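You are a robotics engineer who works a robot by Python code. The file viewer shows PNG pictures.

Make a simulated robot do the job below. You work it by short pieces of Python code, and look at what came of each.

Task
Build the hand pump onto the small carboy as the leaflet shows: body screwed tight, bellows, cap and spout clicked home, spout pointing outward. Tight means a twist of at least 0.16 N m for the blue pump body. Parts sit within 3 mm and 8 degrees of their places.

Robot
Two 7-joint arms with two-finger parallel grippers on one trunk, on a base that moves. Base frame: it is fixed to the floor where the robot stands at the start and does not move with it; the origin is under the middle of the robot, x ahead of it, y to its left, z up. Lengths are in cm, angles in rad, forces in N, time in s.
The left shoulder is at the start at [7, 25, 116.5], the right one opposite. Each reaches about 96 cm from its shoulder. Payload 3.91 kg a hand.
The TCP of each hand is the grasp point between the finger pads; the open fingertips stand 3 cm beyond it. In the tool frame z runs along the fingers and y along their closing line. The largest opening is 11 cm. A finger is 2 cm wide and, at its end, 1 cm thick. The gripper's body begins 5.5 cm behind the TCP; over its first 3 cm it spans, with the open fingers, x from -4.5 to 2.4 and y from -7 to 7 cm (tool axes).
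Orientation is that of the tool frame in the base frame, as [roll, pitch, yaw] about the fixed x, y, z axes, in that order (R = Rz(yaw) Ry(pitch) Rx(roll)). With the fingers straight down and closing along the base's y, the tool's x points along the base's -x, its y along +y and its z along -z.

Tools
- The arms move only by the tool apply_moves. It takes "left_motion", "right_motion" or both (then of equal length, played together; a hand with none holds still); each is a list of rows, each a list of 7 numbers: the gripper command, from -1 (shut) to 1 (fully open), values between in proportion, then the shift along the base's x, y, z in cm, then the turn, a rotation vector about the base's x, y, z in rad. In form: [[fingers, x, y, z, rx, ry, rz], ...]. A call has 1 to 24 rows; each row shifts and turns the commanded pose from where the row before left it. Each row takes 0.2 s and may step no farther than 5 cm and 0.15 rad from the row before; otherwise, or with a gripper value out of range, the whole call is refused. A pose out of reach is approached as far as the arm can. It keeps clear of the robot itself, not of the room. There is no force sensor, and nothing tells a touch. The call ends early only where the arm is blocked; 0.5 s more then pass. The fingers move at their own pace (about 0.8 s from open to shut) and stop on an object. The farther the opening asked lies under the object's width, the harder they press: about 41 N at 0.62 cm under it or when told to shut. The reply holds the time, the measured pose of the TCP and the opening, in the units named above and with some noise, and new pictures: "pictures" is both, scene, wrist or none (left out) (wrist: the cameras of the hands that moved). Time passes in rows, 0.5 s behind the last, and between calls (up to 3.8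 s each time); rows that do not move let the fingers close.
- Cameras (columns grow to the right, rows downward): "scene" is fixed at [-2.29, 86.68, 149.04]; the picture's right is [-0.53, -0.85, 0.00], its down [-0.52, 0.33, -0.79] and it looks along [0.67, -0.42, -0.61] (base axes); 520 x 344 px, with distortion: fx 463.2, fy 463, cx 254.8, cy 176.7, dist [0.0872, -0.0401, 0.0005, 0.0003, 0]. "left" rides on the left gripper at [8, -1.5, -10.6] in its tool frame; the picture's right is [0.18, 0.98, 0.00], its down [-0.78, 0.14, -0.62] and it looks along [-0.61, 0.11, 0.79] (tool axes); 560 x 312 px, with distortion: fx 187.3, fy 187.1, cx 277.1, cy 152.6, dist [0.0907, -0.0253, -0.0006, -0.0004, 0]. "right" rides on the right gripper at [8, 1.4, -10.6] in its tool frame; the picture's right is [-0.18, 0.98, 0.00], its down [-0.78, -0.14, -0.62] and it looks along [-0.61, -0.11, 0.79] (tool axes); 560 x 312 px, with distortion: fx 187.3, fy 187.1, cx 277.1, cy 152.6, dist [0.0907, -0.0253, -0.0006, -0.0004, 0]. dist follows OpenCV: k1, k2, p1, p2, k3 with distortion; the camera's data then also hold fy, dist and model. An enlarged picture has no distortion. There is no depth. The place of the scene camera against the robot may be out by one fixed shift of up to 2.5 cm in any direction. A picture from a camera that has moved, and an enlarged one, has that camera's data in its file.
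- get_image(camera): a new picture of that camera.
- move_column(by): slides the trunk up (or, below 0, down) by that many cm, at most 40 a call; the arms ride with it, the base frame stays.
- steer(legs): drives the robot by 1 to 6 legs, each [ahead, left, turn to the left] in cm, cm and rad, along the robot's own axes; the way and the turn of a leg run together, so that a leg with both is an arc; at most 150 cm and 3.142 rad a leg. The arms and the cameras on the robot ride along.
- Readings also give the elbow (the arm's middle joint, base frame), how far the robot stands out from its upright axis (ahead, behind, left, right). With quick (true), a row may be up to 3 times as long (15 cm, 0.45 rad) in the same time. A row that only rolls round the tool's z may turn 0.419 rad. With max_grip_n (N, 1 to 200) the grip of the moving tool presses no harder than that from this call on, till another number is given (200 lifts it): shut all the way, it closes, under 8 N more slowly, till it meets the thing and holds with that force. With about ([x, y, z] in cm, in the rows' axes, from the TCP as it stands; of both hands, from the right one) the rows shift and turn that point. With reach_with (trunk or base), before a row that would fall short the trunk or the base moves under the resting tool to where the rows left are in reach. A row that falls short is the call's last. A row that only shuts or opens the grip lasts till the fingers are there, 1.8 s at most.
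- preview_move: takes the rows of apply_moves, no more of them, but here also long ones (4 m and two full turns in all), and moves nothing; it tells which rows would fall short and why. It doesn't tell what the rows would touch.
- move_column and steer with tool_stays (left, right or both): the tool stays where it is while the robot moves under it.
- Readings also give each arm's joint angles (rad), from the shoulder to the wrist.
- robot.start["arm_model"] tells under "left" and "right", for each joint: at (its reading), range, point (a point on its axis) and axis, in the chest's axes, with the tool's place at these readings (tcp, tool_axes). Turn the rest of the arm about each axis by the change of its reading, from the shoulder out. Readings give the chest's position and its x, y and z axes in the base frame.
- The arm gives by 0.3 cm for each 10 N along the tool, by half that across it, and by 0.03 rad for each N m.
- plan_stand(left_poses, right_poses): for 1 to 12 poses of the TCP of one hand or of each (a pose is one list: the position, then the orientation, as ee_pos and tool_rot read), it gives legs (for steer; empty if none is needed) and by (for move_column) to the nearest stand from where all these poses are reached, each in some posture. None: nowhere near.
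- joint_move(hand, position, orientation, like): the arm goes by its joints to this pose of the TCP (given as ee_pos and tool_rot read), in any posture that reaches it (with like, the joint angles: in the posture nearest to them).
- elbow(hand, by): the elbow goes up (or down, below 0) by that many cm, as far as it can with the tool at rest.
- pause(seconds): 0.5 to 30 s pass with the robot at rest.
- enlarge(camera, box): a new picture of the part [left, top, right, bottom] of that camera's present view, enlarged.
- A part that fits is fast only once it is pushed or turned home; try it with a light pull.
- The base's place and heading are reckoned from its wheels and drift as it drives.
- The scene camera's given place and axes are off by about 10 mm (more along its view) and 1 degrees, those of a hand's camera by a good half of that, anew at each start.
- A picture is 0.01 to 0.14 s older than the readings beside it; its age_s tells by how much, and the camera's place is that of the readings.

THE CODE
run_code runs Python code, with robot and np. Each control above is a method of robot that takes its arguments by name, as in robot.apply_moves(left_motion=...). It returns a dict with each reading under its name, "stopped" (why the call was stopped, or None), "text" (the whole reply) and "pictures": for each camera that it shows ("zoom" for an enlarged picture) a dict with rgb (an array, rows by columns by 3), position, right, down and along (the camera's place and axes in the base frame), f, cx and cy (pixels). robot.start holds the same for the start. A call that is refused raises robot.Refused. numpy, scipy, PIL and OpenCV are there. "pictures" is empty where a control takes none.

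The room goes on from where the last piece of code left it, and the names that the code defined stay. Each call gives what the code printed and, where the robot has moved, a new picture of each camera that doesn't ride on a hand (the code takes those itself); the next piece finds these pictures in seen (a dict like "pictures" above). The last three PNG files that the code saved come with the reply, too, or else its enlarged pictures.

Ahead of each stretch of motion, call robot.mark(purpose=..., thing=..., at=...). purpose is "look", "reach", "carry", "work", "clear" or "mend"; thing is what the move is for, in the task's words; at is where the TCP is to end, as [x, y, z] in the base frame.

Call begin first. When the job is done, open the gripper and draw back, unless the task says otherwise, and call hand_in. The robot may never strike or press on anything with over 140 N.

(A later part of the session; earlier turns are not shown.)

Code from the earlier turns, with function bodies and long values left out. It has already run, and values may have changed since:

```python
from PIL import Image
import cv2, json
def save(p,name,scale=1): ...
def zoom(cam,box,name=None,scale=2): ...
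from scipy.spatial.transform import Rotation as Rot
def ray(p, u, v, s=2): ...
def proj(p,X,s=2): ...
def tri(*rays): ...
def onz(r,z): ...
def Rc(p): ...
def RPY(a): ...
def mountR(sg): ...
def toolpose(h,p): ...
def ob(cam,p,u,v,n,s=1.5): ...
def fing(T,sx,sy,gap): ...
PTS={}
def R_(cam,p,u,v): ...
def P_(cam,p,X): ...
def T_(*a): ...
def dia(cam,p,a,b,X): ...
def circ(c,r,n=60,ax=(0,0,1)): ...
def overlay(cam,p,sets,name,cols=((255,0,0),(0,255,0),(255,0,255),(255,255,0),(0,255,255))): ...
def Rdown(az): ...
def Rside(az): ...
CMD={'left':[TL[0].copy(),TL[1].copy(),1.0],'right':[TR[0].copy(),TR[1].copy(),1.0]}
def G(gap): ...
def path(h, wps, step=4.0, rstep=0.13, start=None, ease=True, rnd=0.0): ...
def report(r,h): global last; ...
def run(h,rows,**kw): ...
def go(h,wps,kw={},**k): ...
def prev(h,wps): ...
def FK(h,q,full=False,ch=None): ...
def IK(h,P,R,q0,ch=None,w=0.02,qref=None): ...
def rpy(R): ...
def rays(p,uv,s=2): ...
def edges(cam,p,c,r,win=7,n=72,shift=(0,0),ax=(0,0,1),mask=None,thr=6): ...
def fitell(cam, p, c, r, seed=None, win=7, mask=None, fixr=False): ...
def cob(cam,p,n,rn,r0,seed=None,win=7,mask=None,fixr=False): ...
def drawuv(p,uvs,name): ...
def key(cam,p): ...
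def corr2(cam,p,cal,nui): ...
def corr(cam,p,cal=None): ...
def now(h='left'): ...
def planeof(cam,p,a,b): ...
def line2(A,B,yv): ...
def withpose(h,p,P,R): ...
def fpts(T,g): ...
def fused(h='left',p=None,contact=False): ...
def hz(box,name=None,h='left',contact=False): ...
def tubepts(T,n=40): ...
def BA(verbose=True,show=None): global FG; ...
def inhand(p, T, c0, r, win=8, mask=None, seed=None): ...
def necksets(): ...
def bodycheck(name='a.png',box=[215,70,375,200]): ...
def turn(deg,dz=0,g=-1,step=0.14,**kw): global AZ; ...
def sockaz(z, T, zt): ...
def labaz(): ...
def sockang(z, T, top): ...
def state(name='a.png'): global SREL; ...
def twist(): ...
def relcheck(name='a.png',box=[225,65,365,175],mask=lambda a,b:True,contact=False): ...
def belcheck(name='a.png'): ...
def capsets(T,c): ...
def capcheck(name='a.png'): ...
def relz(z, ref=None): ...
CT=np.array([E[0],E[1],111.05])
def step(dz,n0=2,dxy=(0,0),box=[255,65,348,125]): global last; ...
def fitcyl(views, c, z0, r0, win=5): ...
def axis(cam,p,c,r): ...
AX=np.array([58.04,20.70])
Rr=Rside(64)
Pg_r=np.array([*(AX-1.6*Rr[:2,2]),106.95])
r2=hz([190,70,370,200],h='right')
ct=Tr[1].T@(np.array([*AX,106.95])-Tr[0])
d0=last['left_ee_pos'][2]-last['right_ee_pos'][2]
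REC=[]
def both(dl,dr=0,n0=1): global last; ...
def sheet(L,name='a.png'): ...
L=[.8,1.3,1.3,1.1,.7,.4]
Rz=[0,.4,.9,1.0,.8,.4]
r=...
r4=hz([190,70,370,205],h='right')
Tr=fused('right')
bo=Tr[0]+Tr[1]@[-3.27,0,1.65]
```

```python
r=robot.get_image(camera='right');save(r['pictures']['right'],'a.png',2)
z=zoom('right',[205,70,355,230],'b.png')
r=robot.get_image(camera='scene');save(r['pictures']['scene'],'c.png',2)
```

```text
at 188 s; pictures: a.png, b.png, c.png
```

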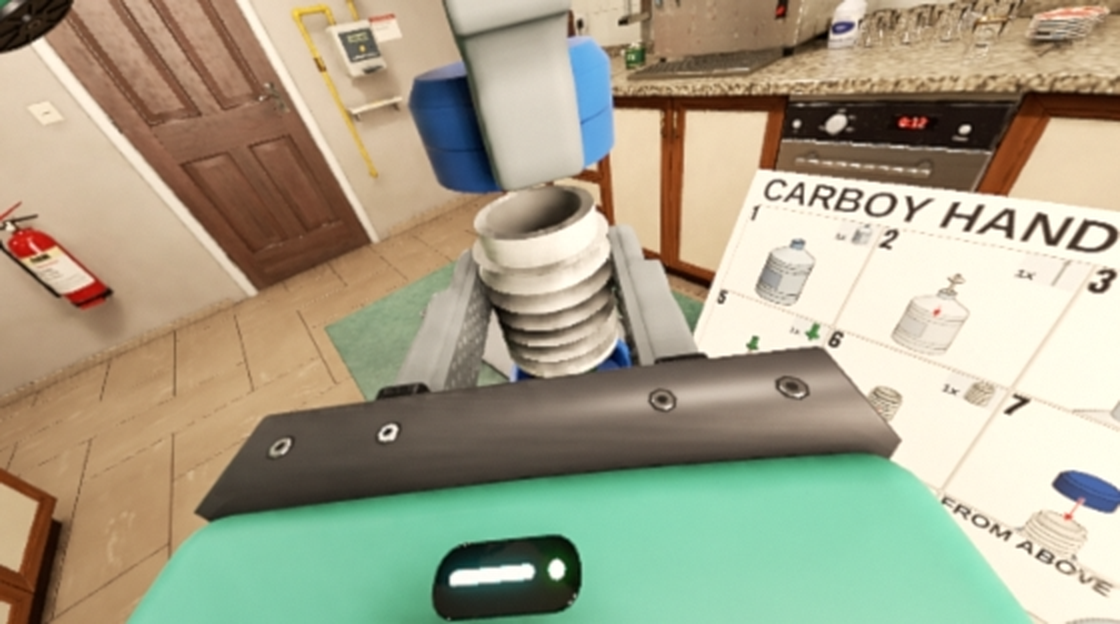

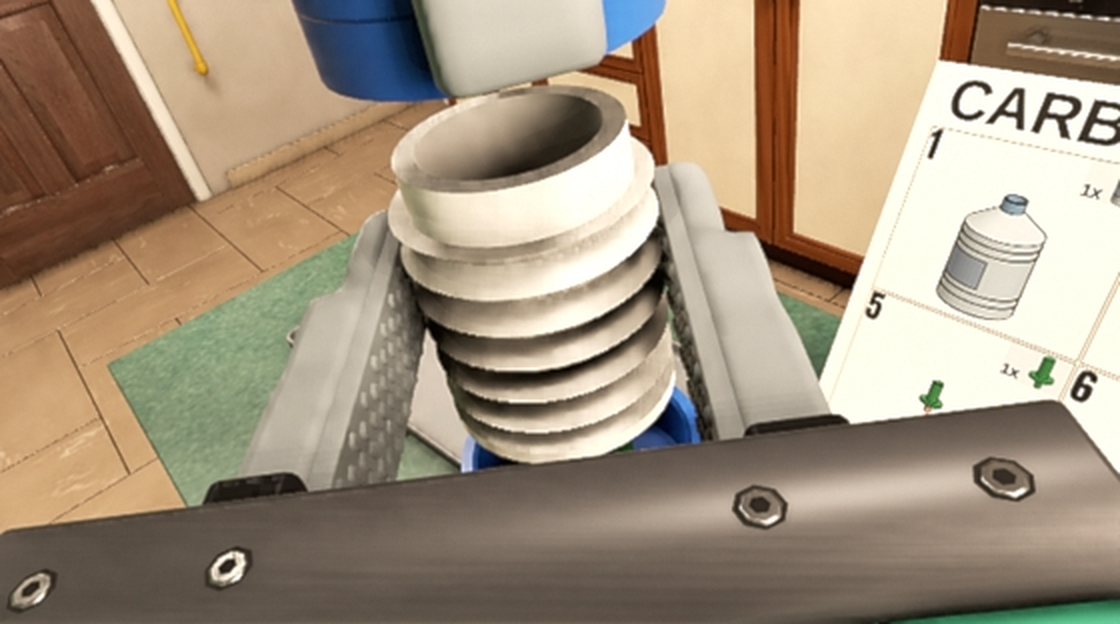

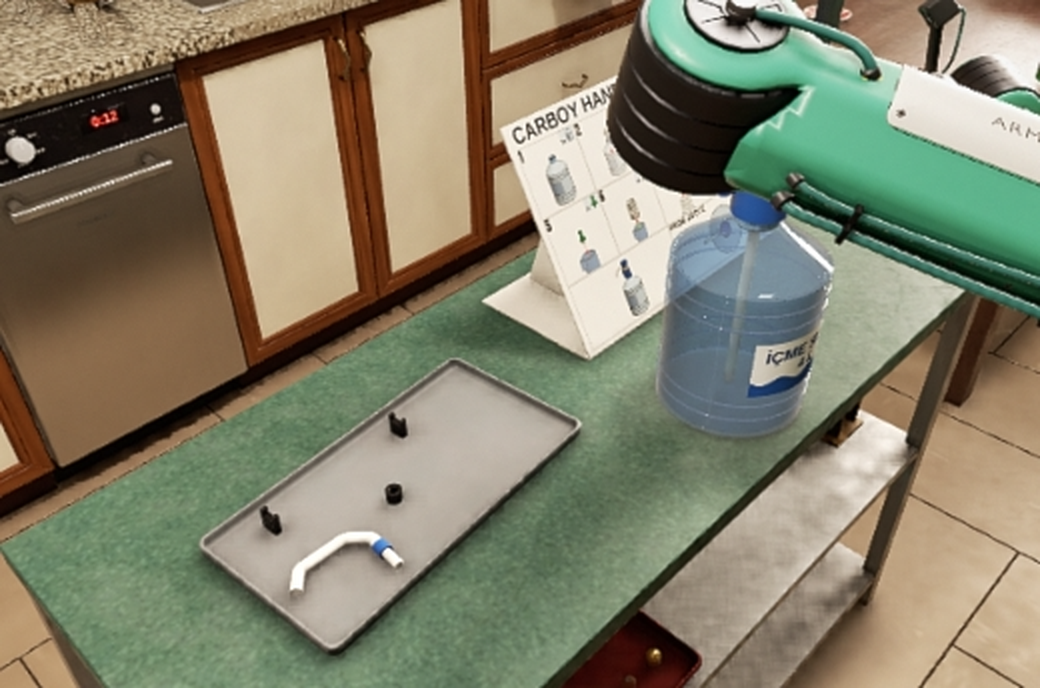

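```python
robot.mark(purpose='carry',thing='bellows',at=[57.38,19.32,107.6])
r=go('right',[(CMD['right'][0]*[1,1,0]+[0,0,107.6],None,-1)],step=0.6)
r=robot.get_image(camera='left');save(r['pictures']['left'],'a.png',2)
z=zoom('left',[200,90,360,220],'b.png')
z=zoom('right',[205,70,355,230],'c.png')
```

```text
t 190.4 stop None right pos [ 57.18  19.19 107.69] err [-0.199 -0.132  0.09 ] roterr [-0.001  0.002  0.001] gap 4.83 q [0.777, 0.093, -0.906, 1.829, -2.519, 0.586, 0.136] elb [35.98, -27.37, 88.93]
   campose err [-0.336 -0.076 -0.074] [-0.003  0.002 -0.001]
at 190 s; pictures: scene, a.png, b.png, c.png
```

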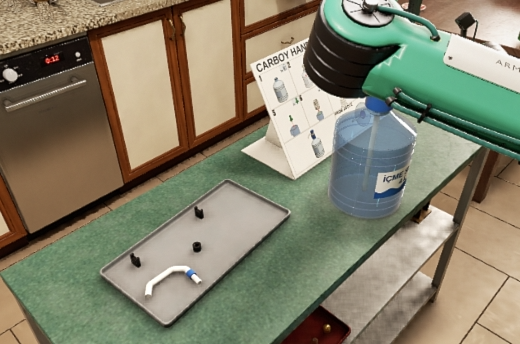

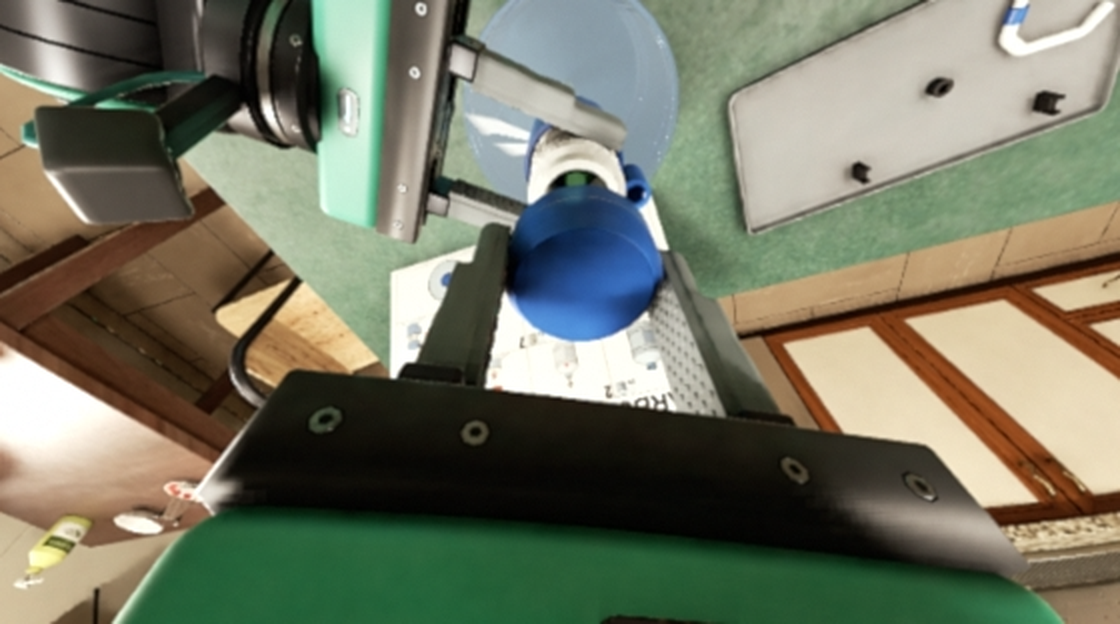

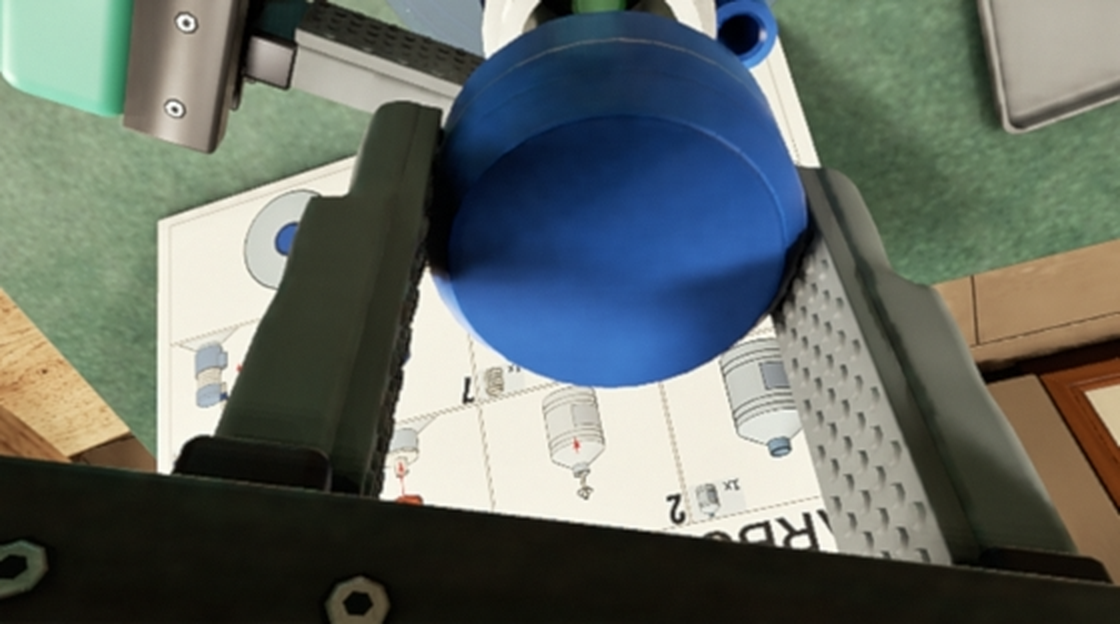

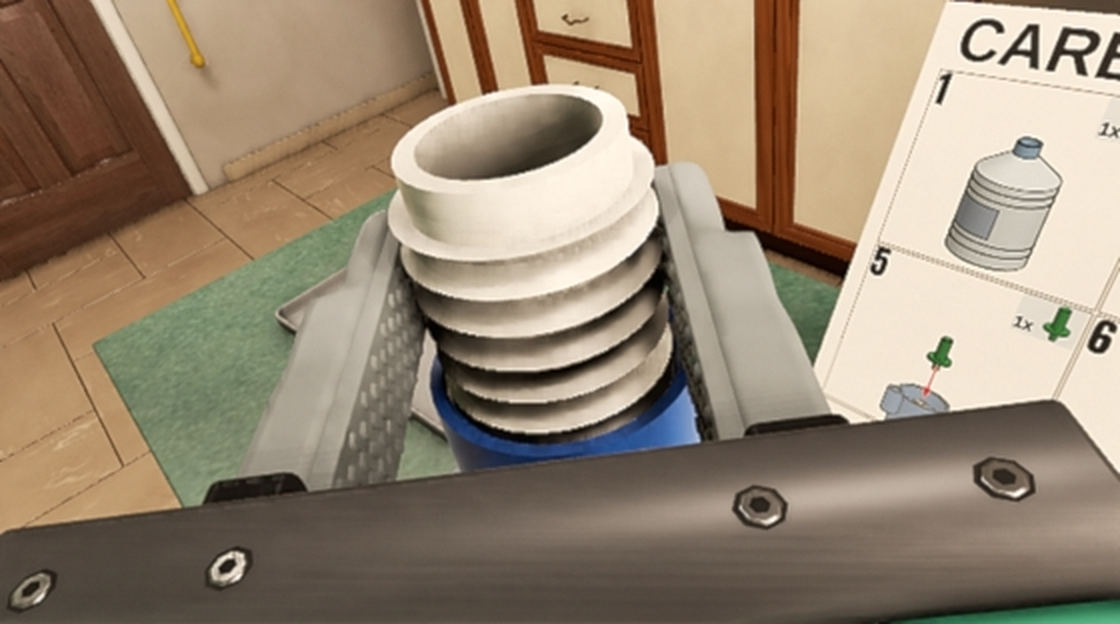

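```python
zs=[hz([205,70,355,190],h='right',contact=True) for i in range(3)]
for z in zs: print(fused('right',z,True)[0])
z=zs[-1]
ztop=109.62+ (fused('right',z,True)[0][2]-106.86)
overlay('right',z,[circ([58.04,20.71,105.21],2.95,80),circ([58.04,20.71,105.21],2.56,80),circ([58.04,20.71,ztop],2.12,80)],'a.png')
```

```text
[ 57.175  19.192 107.683]
[ 57.175  19.192 107.683]
[ 57.175  19.192 107.683]
at 190 s; pictures: a.png
```

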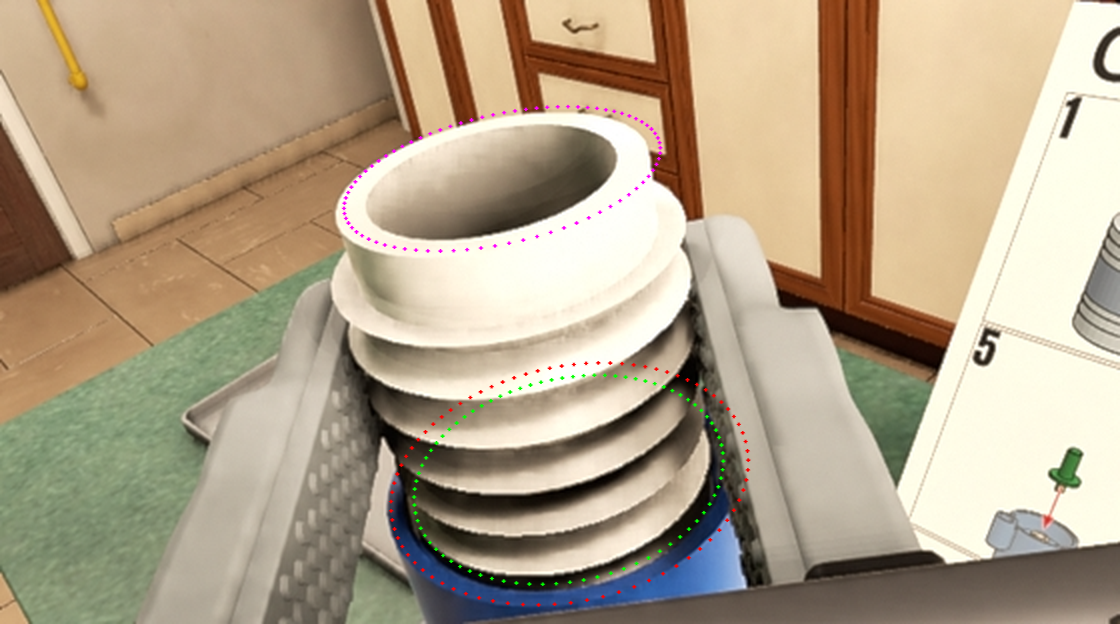

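```python
def rimpos(z):
    im=z['rgb'].astype(float);b=im[...,2]-im[...,0]
    out=[]
    for u in (240,270,300):
        col=b[200:310,u-3:u+4].mean(1);t=0.5*col.max()
        i=np.argmax(col>t);out.append(200+i-(col[i]-t)/(col[i]-col[i-1]+1e-9))
    return np.array(out)
def rstep(dz,dxy=(0,0),n0=2,g=None,**kw):
    g=CMD['right'][2] if g is None else g
    r=robot.apply_moves(right_motion=[[g,dxy[0],dxy[1],dz,0,0,0]]+[[g,0,0,0,0,0,0]]*n0,pictures='wrist',**kw)
    CMD['right'][0]=CMD['right'][0]+[dxy[0],dxy[1],dz];CMD['right'][2]=g
    global last;last=r
    z=hz([205,70,355,190],h='right',contact=True);REC.append(z)
    print('t',r['t'],'cmd %.2f'%CMD['right'][0][2],'ee',r['right_ee_pos'],'rim',rimpos(z).round(1),'gap',r['right_finger_gap'],'rot',Rot.from_matrix(RPY(r['right_tool_rot'])@CMD['right'][1].T).as_rotvec().round(3),r['chest axes'][2][:2],r['stopped']);return z
print(z['rgb'].shape,rimpos(z))
REC=[z]
robot.mark(purpose='work',thing='bellows',at=[57.49,19.28,106.7])
rstep(-0.3,(0.12,-0.04),1);rstep(-0.2,n0=1)
for i in range(3): rstep(-0.1,n0=1)
sheet(REC)
```

```text
(312, 560, 3) [291.433 295.358 291.899]
t 191.1 cmd 107.30 ee [57.32, 19.06, 107.31] rim [287.3 288.3 282.6] gap 4.83 rot [-0.001  0.002  0.002] [0.004, 0.0011] None
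t 191.8 cmd 107.10 ee [57.39, 19.23, 107.27] rim [284.6 286.3 280. ] gap 4.83 rot [-0.001  0.003 -0.   ] [0.0039, 0.0011] None
t 192.6 cmd 107.00 ee [57.33, 19.2, 107.02] rim [281.  282.  275.9] gap 4.83 rot [-0.002  0.003  0.002] [0.004, 0.0011] None
t 193.1 cmd 106.90 ee [57.33, 19.21, 107.02] rim [281.  282.  275.8] gap 4.83 rot [-0.002  0.003  0.001] [0.0039, 0.0011] None
t 193.8 cmd 106.80 ee [57.41, 19.13, 106.96] rim [278.1 280.  273.9] gap 4.83 rot [0.001 0.002 0.003] [0.0037, 0.001] None
at 194 s; pictures: scene, a.png
```

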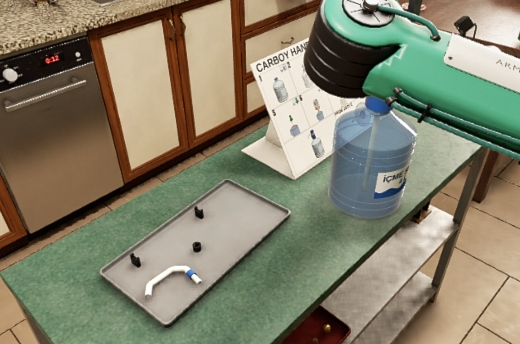

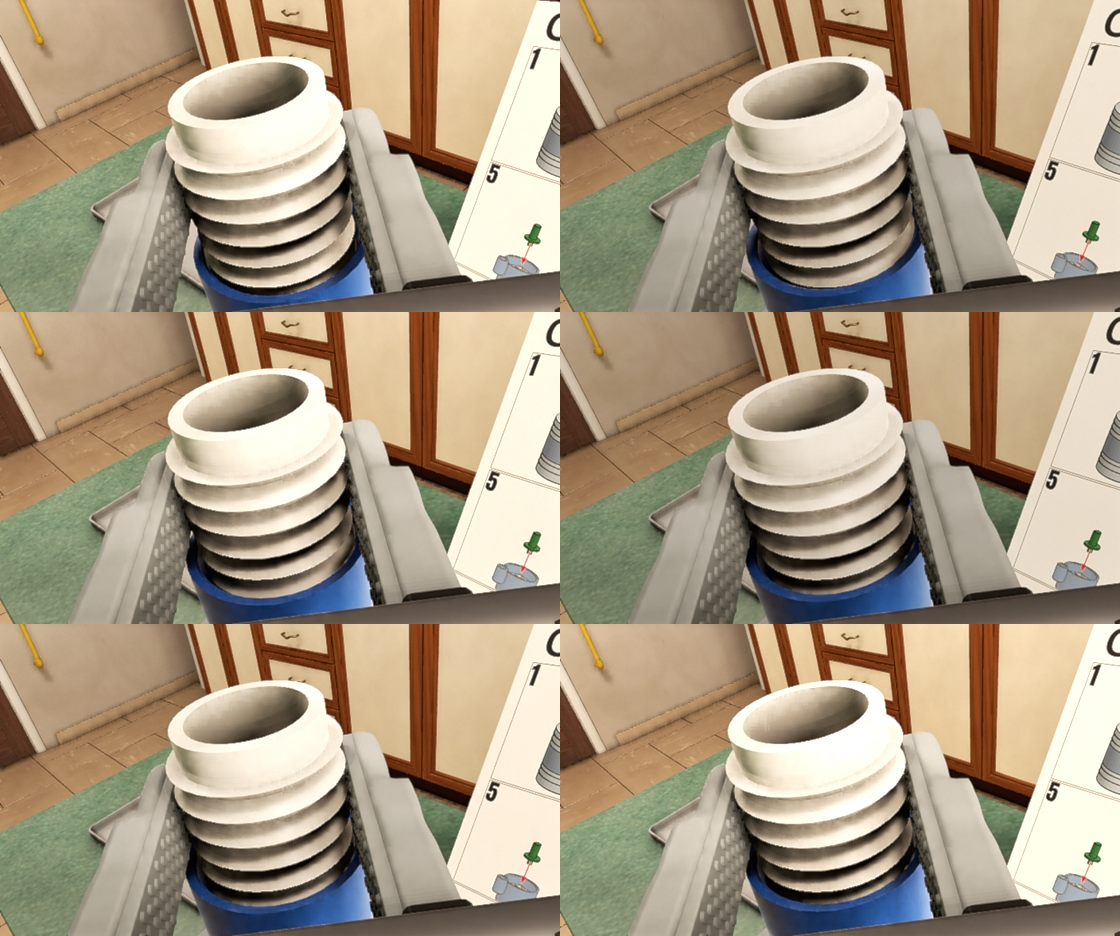

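```python
REC=[]
for i in range(3): rstep(-0.1,n0=2)
sheet(REC)
```

```text
t 194.4 cmd 106.70 ee [57.34, 19.1, 106.79] rim [276.1 277.4 271.8] gap 4.83 rot [0.001 0.003 0.004] [0.0035, 0.0011] None
t 195.1 cmd 106.60 ee [57.34, 19.1, 106.79] rim [276.  277.4 271.8] gap 4.83 rot [ 0.     0.001 -0.002] [0.0034, 0.0009] None
t 195.8 cmd 106.50 ee [57.34, 19.1, 106.79] rim [276.  277.4 271.8] gap 4.83 rot [0.001 0.001 0.001] [0.0033, 0.0009] None
at 196 s; pictures: scene, a.png
```

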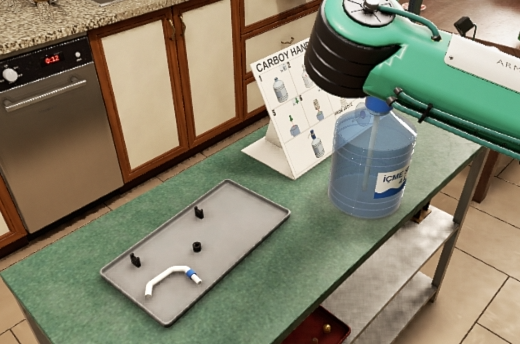

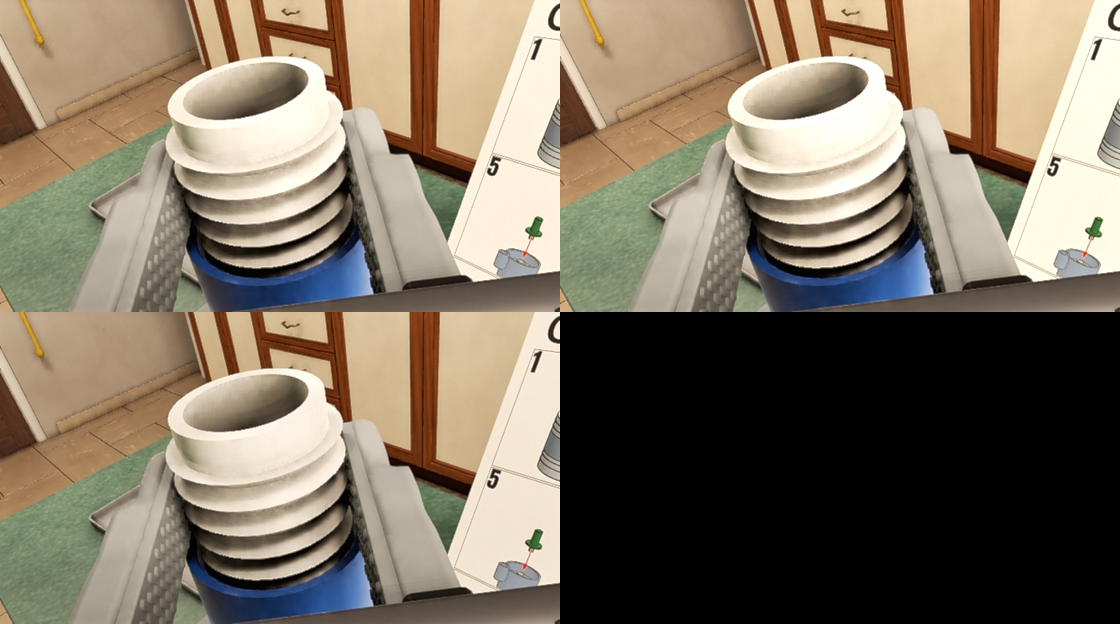

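```python
REC=[]
rstep(-0.12,n0=2)
robot.mark(purpose='work',thing='bellows',at=[57.49,19.28,107.2])
rstep(+0.32,n0=2)
rstep(0,n0=5,max_grip_n=1)
rstep(0.25,n0=2)
rstep(0.25,n0=2)
sheet(REC)
```

```text
t 196.6 cmd 106.38 ee [57.34, 19.1, 106.79] rim [276.  277.3 271.8] gap 4.83 rot [0.003 0.001 0.001] [0.0032, 0.0009] None
t 197.2 cmd 106.70 ee [57.34, 19.11, 106.79] rim [276.1 277.5 271.9] gap 4.83 rot [ 0.001  0.002 -0.001] [0.0036, 0.001] None
t 198.5 cmd 106.70 ee [57.35, 19.11, 106.78] rim [276.  277.3 271.8] gap 4.94 rot [ 0.006  0.001 -0.001] [0.0035, 0.001] None
t 199.2 cmd 106.95 ee [57.36, 19.11, 106.79] rim [276.3 277.6 271.8] gap 4.95 rot [ 0.002  0.004 -0.002] [0.0038, 0.0011] None
t 199.9 cmd 107.20 ee [57.2, 19.16, 107.1] rim [282.2 284.5 279.1] gap 4.92 rot [-0.     0.001  0.006] [0.0039, 0.0013] None
at 200 s; pictures: scene, a.png
```

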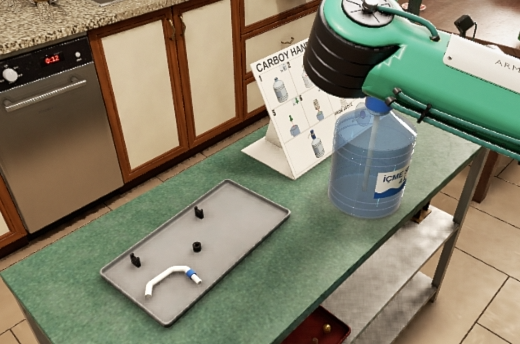

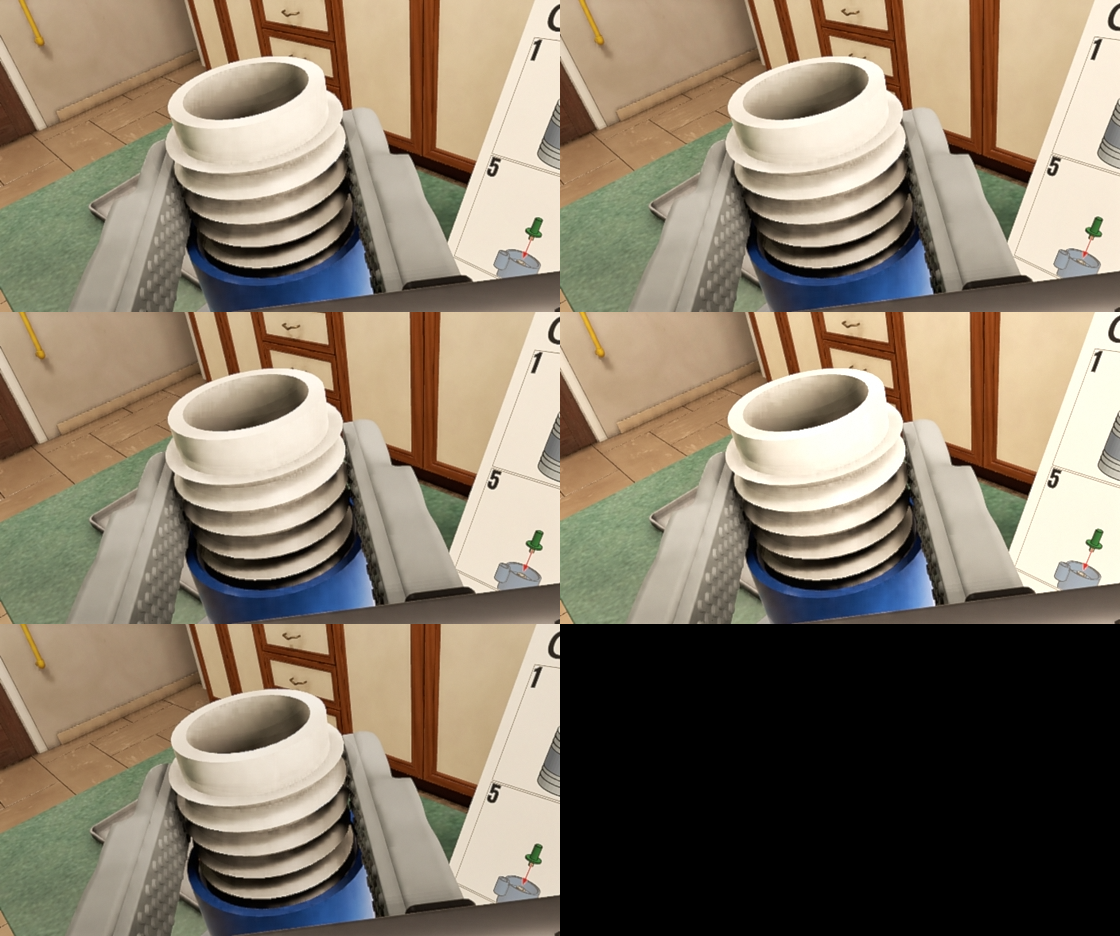

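```python
def tmatch(a,b,box,s=25):
    x0,y0,x1,y1=box;A=cv2.cvtColor(a['rgb'],cv2.COLOR_RGB2GRAY);B=cv2.cvtColor(b['rgb'],cv2.COLOR_RGB2GRAY)
    A=cv2.resize(A,None,fx=4,fy=4,interpolation=cv2.INTER_CUBIC);B=cv2.resize(B,None,fx=4,fy=4,interpolation=cv2.INTER_CUBIC)
    Y0=max(0,y0-s);X0=max(0,x0-s)
    m=cv2.matchTemplate(B[4*Y0:4*(y1+s),4*X0:4*(x1+s)],A[4*y0:4*y1,4*x0:4*x1],cv2.TM_CCOEFF_NORMED);_,v,_,l=cv2.minMaxLoc(m)
    return round(l[0]/4+X0-x0,2),round(l[1]/4+Y0-y0,2),round(v,3)
a=REC[0]
for b in REC[1:]:
    print('collar',tmatch(a,b,(175,55,320,125)),'lowrib',tmatch(a,b,(225,235,320,272),10),'rim',(rimpos(b)-rimpos(a)).round(1))
zs=REC[-1];T0=fused('right',zs,True)
for dz in (0,0.3):
    print(P_('right',zs,np.array([[58.04,20.71,109.62-dz],[58.04-2.56*.438,20.71-2.56*.899,105.21-dz]]))/2)
overlay('right',zs,[circ([58.04,20.71,105.21],2.95,80),circ([58.04,20.71,105.21],2.56,80),circ([58.04,20.71,109.62],2.12,80)],'a.png')
```

```text
collar (0.0, 0.0, 0.998) lowrib (0.0, 0.0, 0.999) rim [0.  0.2 0.1]
collar (0.0, -0.25, 0.993) lowrib (0.0, -0.25, 0.995) rim [-0. -0.  0.]
collar (0.25, -0.25, 0.993) lowrib (-0.25, 0.0, 0.998) rim [0.2 0.3 0. ]
collar (2.5, 9.25, 0.971) lowrib (1.75, 6.75, 0.981) rim [6.2 7.2 7.3]
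[[249.698  95.811]
 [278.4   278.503]]
[[251.961 105.949]
 [280.186 285.806]]
at 200 s; pictures: a.png
```

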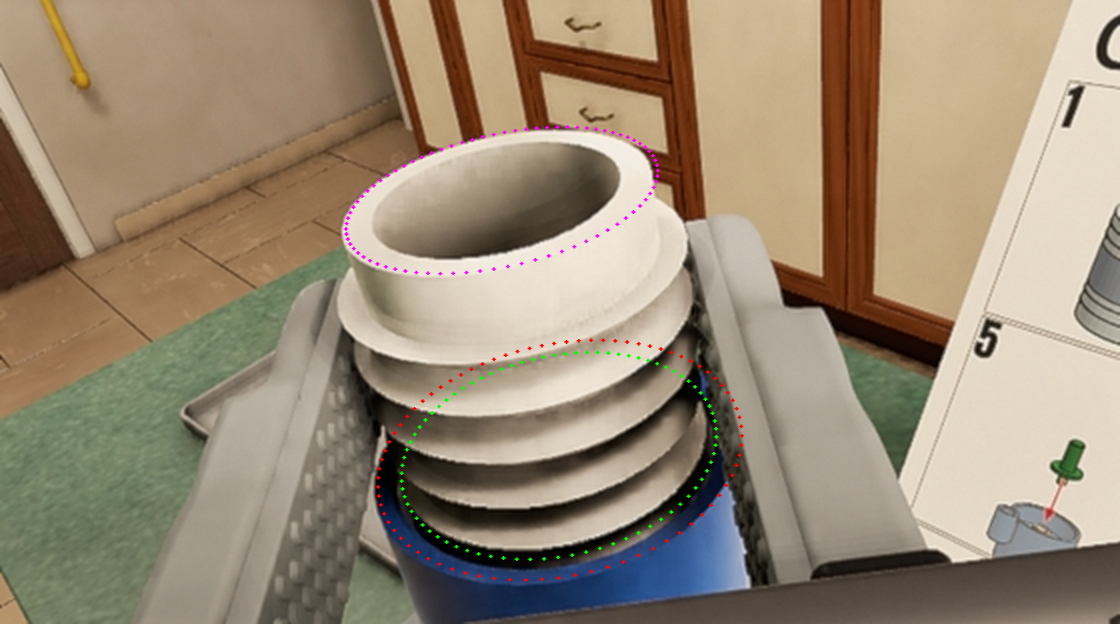

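```python
def run2(rl,rr,**kw):
    n=max(len(rl),len(rr))
    rl=rl+[[rl[-1][0],0,0,0,0,0,0]]*(n-len(rl));rr=rr+[[rr[-1][0],0,0,0,0,0,0]]*(n-len(rr))
    k=int(np.ceil(n/24));m=int(np.ceil(n/k))
    for i in range(0,n,m):
        r=robot.apply_moves(left_motion=rl[i:i+m],right_motion=rr[i:i+m],pictures='wrist',**kw)
        for h,rows in (('left',rl[i:i+m]),('right',rr[i:i+m])):
            for x in rows:
                CMD[h][0]=CMD[h][0]+np.array(x[1:4]);CMD[h][1]=Rot.from_rotvec(x[4:7]).as_matrix()@CMD[h][1];CMD[h][2]=x[0]
        if r['stopped']: print(r['text']);break
    report(r,'left');report(r,'right');return r
pr=CMD['right'][0]-Rr[:,2]*7+[0,0,0.3]
robot.mark(purpose='clear',thing='bellows',at=list(pr))
rr=[[G(7),0,0,0,0,0,0]]*3+path('right',[(pr,None,G(7))],step=2.0,start=[CMD['right'][0],CMD['right'][1],G(7)])
rl=[[-1,0,0,0,0,0,0]]*3+path('left',[(CMD['left'][0]*[1,1,0]+[0,0,113.7],None,-1)],step=1.3)
r=run2(rl+[[-1,0,0,0,0,0,0]],rr,max_grip_n=200)
save(r['pictures']['right'],'a.png',2)
zr=hz([215,30,335,150],'b.png',h='right')
zl=hz([230,55,350,175],'c.png')
```

```text
t 202.4 stop None left pos [ 58.15  20.72 113.57] err [ 0.007  0.244 -0.13 ] roterr [ 0.    -0.001  0.   ] gap 5.39 q [1.859, 0.733, -1.539, 1.719, 1.815, -1.756, 0.749] elb [37.14, 50.09, 125.12]
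   campose err [ 0.031  0.147 -0.192] [-0.002 -0.002 -0.003]
t 202.4 stop None right pos [ 54.36  12.72 107.54] err [-0.07 -0.27  0.04] roterr [-0.002  0.002 -0.   ] gap 7.02 q [0.71, 0.241, -0.867, 2.014, -2.484, 0.618, 0.154] elb [33.37, -32.9, 87.53]
   campose err [-0.127 -0.128  0.126] [-0.002  0.003 -0.003]
at 202 s; pictures: scene, a.png, b.png, c.png
```

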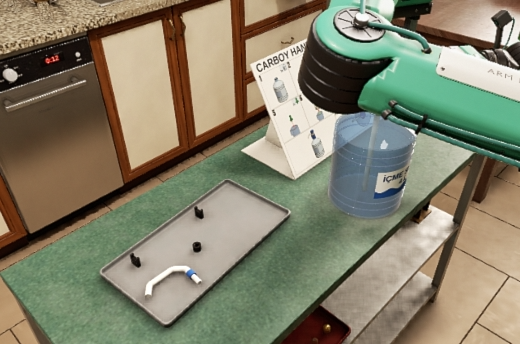

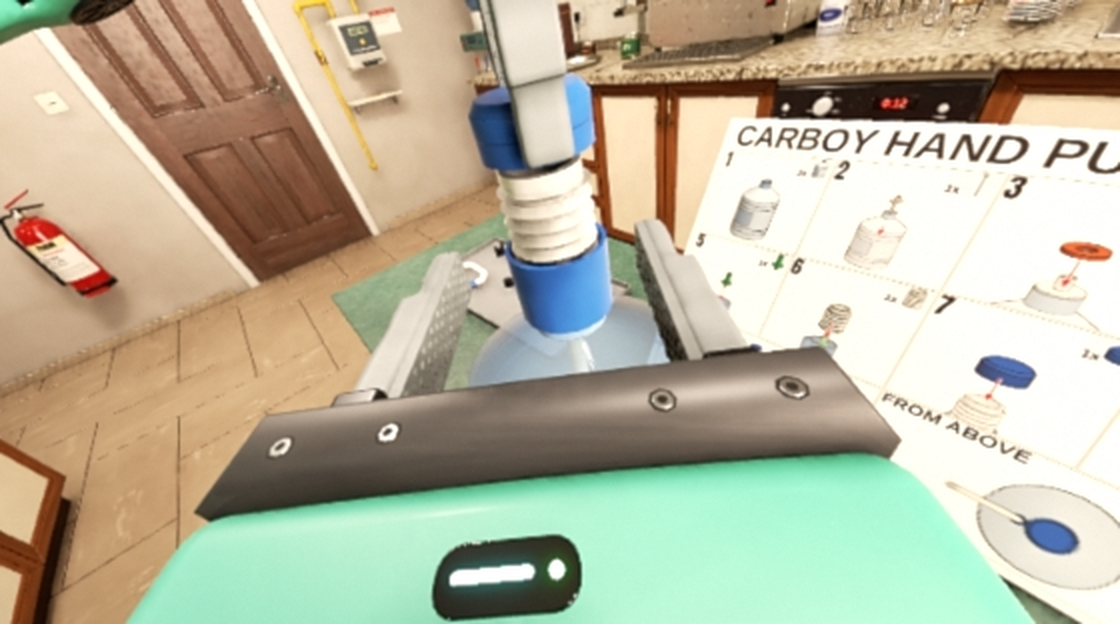

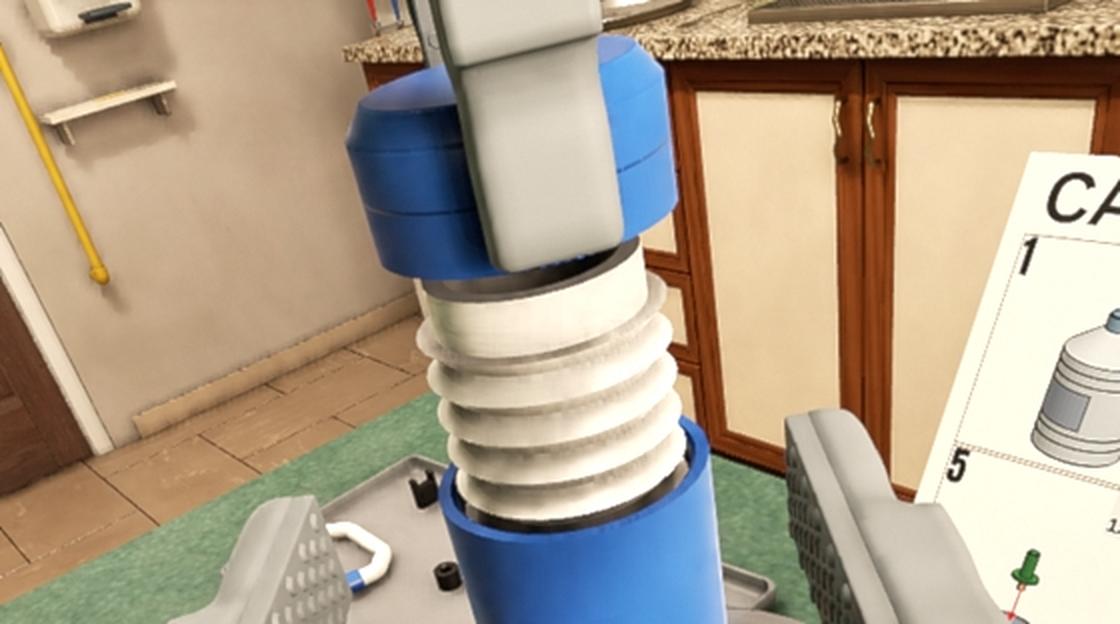

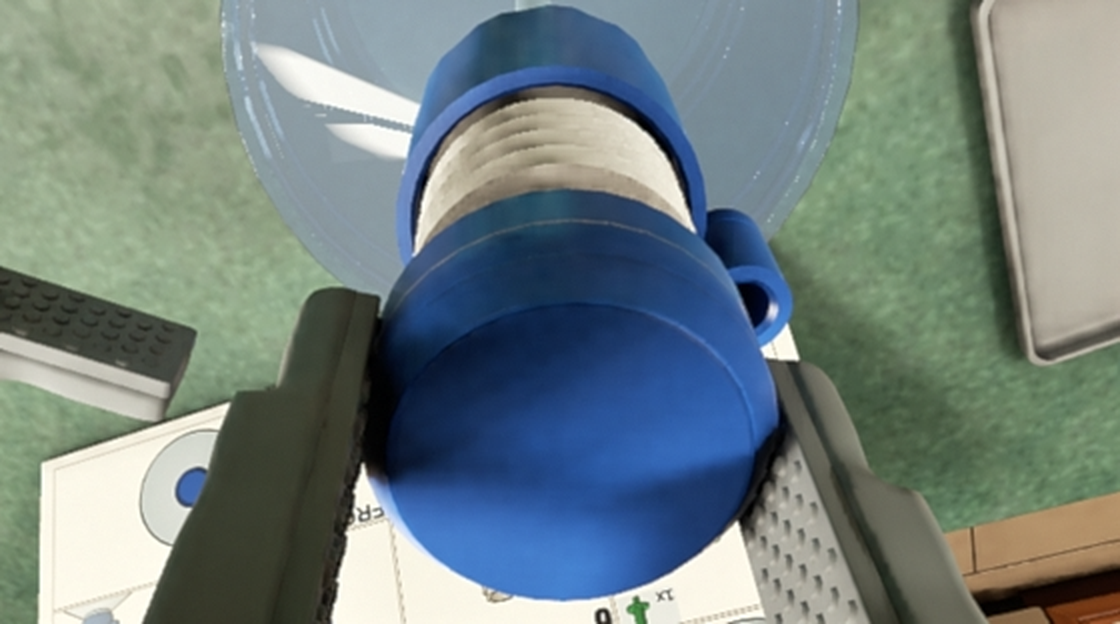

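```python
Tl=fused('left',None,True);print(Tl[0])
zr=hz([215,30,335,150],h='right');zl=hz([230,55,350,175],contact=True)
cs=capsets(Tl,[.11,0,1.0]);print([c.mean(0) for c in cs])
bs=[circ([58.03,20.71,105.21],2.95,80),circ([58.03,20.71,109.62],2.12,80)]
overlay('right',zr,bs+cs,'a.png');overlay('left',zl,bs+cs,'b.png')
```

```text
[ 58.155  20.701 113.558]
[array([ 58.05 ,  20.728, 112.557]), array([ 58.05 ,  20.728, 110.137]), array([ 58.05 ,  20.728, 111.137])]
at 202 s; pictures: a.png, b.png
```

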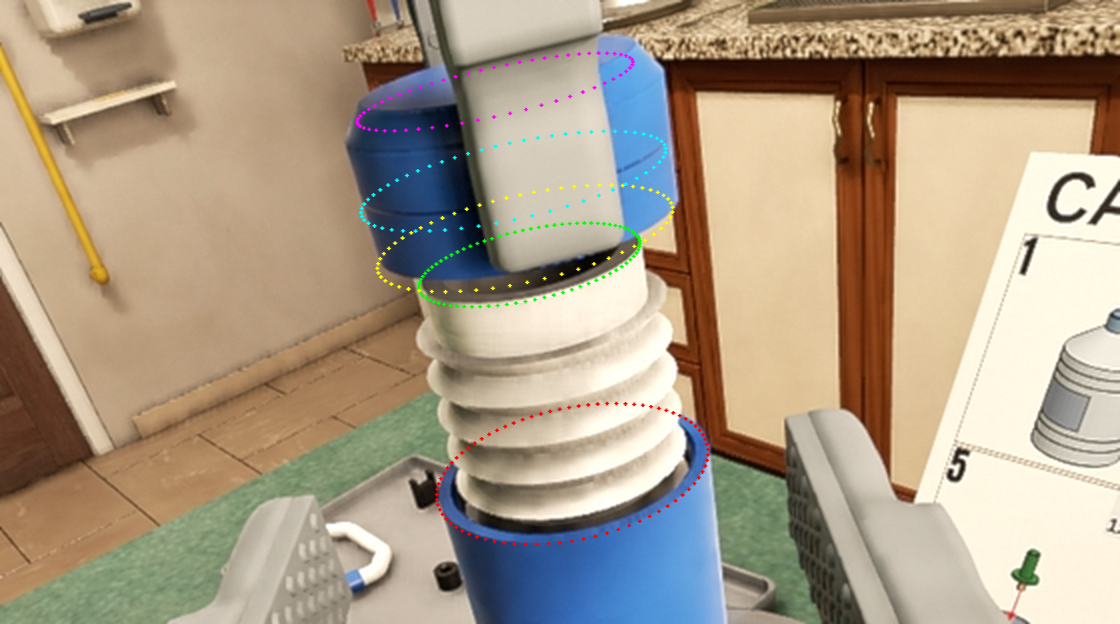

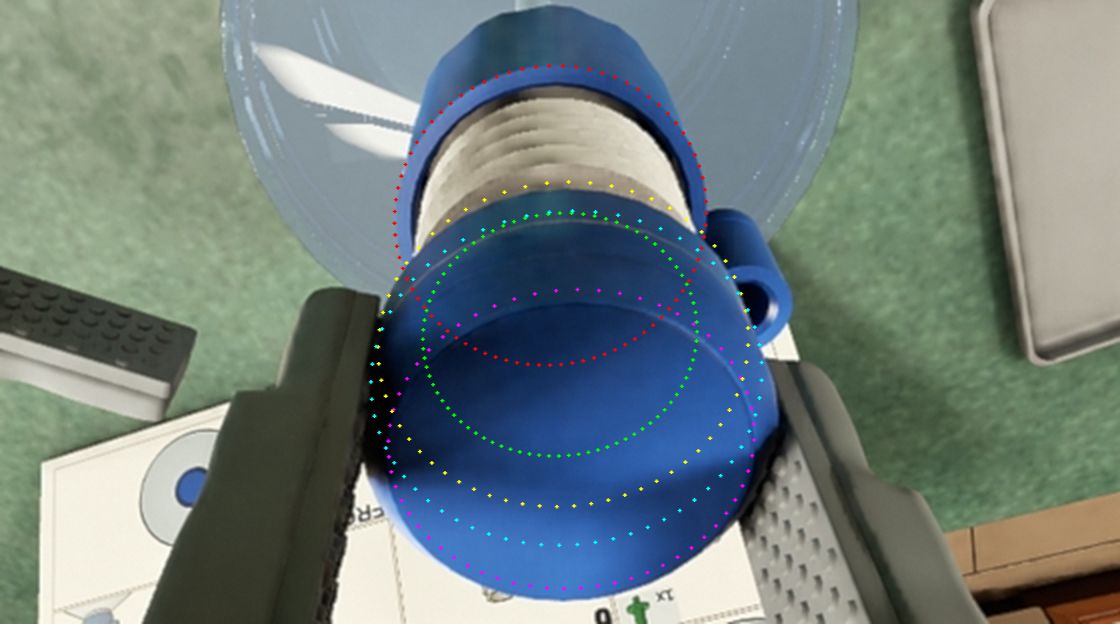

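```python
BX=[235,30,315,140]
def lstep(dz,dxy=(0,0),n0=1,g=None,**kw):
    g=CMD['left'][2] if g is None else g
    r=robot.apply_moves(left_motion=[[g,dxy[0],dxy[1],dz,0,0,0]]+[[g,0,0,0,0,0,0]]*n0,pictures='none',**kw)
    CMD['left'][0]=CMD['left'][0]+[dxy[0],dxy[1],dz];CMD['left'][2]=g
    global last;last=r
    z=zoom('right',[215,30,335,150]);REC.append(z)
    print('t',r['t'],'cmd %.2f'%CMD['left'][0][2],'ee',r['left_ee_pos'],'cap',tmatch(Z0,z,(168,85,225,132),60),'fing',tmatch(Z0,z,(232,25,300,70),60),'bel',tmatch(Z0,z,(225,215,330,258),12),'body',tmatch(Z0,z,(215,255,365,290),12),'gap',r['left_finger_gap'],r['chest axes'][2][:2],r['stopped']);return z
Z0=zoom('right',[215,30,335,150]);REC=[]
robot.mark(purpose='work',thing='cap',at=[58.14,20.52,111.6])
r=go('left',[(CMD['left'][0]*[1,1,0]+[0,0.03,112.6],None,-1)],step=0.4)
for d in (-0.2,-0.2,-0.2,-0.2): lstep(d,n0=2)
sheet(REC)
```

```text
t 203.5 stop None left pos [ 58.    20.71 112.43] err [-0.143  0.204 -0.17 ] roterr [ 0.    -0.001  0.   ] gap 5.39 q [1.843, 0.738, -1.543, 1.733, 1.801, -1.742, 0.754] elb [36.72, 50.78, 125.02]
   campose err [-0.093  0.126 -0.131] [-0.    -0.004 -0.002]
t 204.3 cmd 112.40 ee [58.03, 20.69, 112.35] cap (4.75, 24.25, 0.988) fing (7.25, 50.75, 0.977) bel (0.75, 0.75, 0.963) body (0.5, 0.5, 0.979) gap 5.39 [0.0038, 0.0009] None
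t 205.0 cmd 112.20 ee [58.11, 20.67, 112.13] cap (8.0, 29.25, 0.981) fing (10.75, 58.25, 0.97) bel (0.5, 0.5, 0.956) body (0.25, 0.5, 0.975) gap 5.39 [0.0039, 0.0009] None
t 205.8 cmd 112.00 ee [58.07, 20.66, 112.09] cap (8.0, 30.5, 0.979) fing (11.25, 60.0, 0.892) bel (1.0, 0.5, 0.954) body (0.75, 0.5, 0.97) gap 5.39 [0.0036, 0.0008] None
t 206.4 cmd 111.80 ee [58.04, 20.64, 112.07] cap (7.75, 31.25, 0.979) fing (10.5, 60.0, 0.856) bel (0.75, 0.5, 0.954) body (0.5, 0.25, 0.97) gap 5.39 [0.0035, 0.0008] None
at 206 s; pictures: scene, a.png
```

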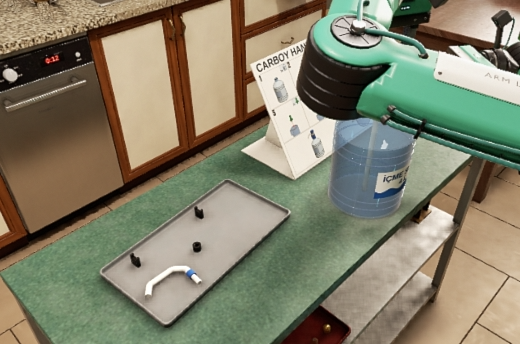

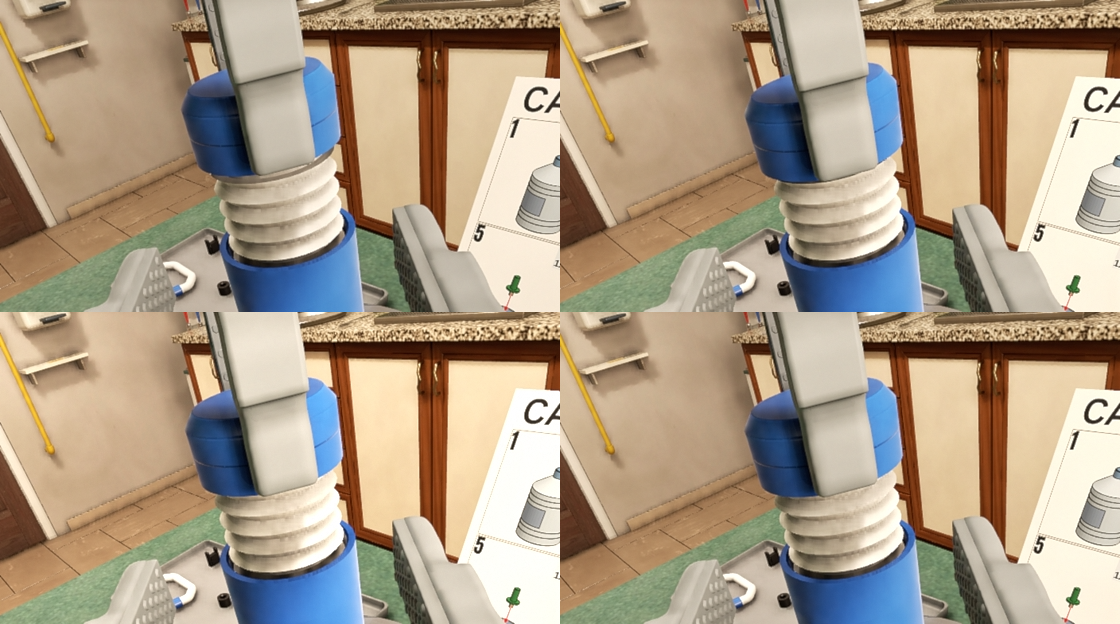

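```python
Z1=REC[-1];REC=[]
for d in (-0.2,-0.2): 
    z=lstep(d,n0=2);print('   rel cap',tmatch(Z1,z,(176,115,235,165),20),'fing',tmatch(Z1,z,(238,70,312,110),20))
sheet([Z1]+REC)
```

```text
t 207.1 cmd 111.60 ee [58.06, 20.64, 112.07] cap (8.75, 30.5, 0.978) fing (12.25, 60.0, 0.856) bel (1.5, 0.5, 0.948) body (1.0, 0.25, 0.964) gap 5.39 [0.003, 0.0007] None
   rel cap (1.25, -0.25, 0.997) fing (1.75, 0.0, 0.997)
t 207.8 cmd 111.40 ee [58.01, 20.58, 111.94] cap (10.0, 33.75, 0.97) fing (-2.5, -24.25, 0.755) bel (2.0, 1.0, 0.945) body (1.5, 0.75, 0.957) gap 5.39 [0.0027, 0.0008] None
   rel cap (2.25, 2.75, 0.987) fing (2.5, 4.75, 0.995)
at 208 s; pictures: scene, a.png
```

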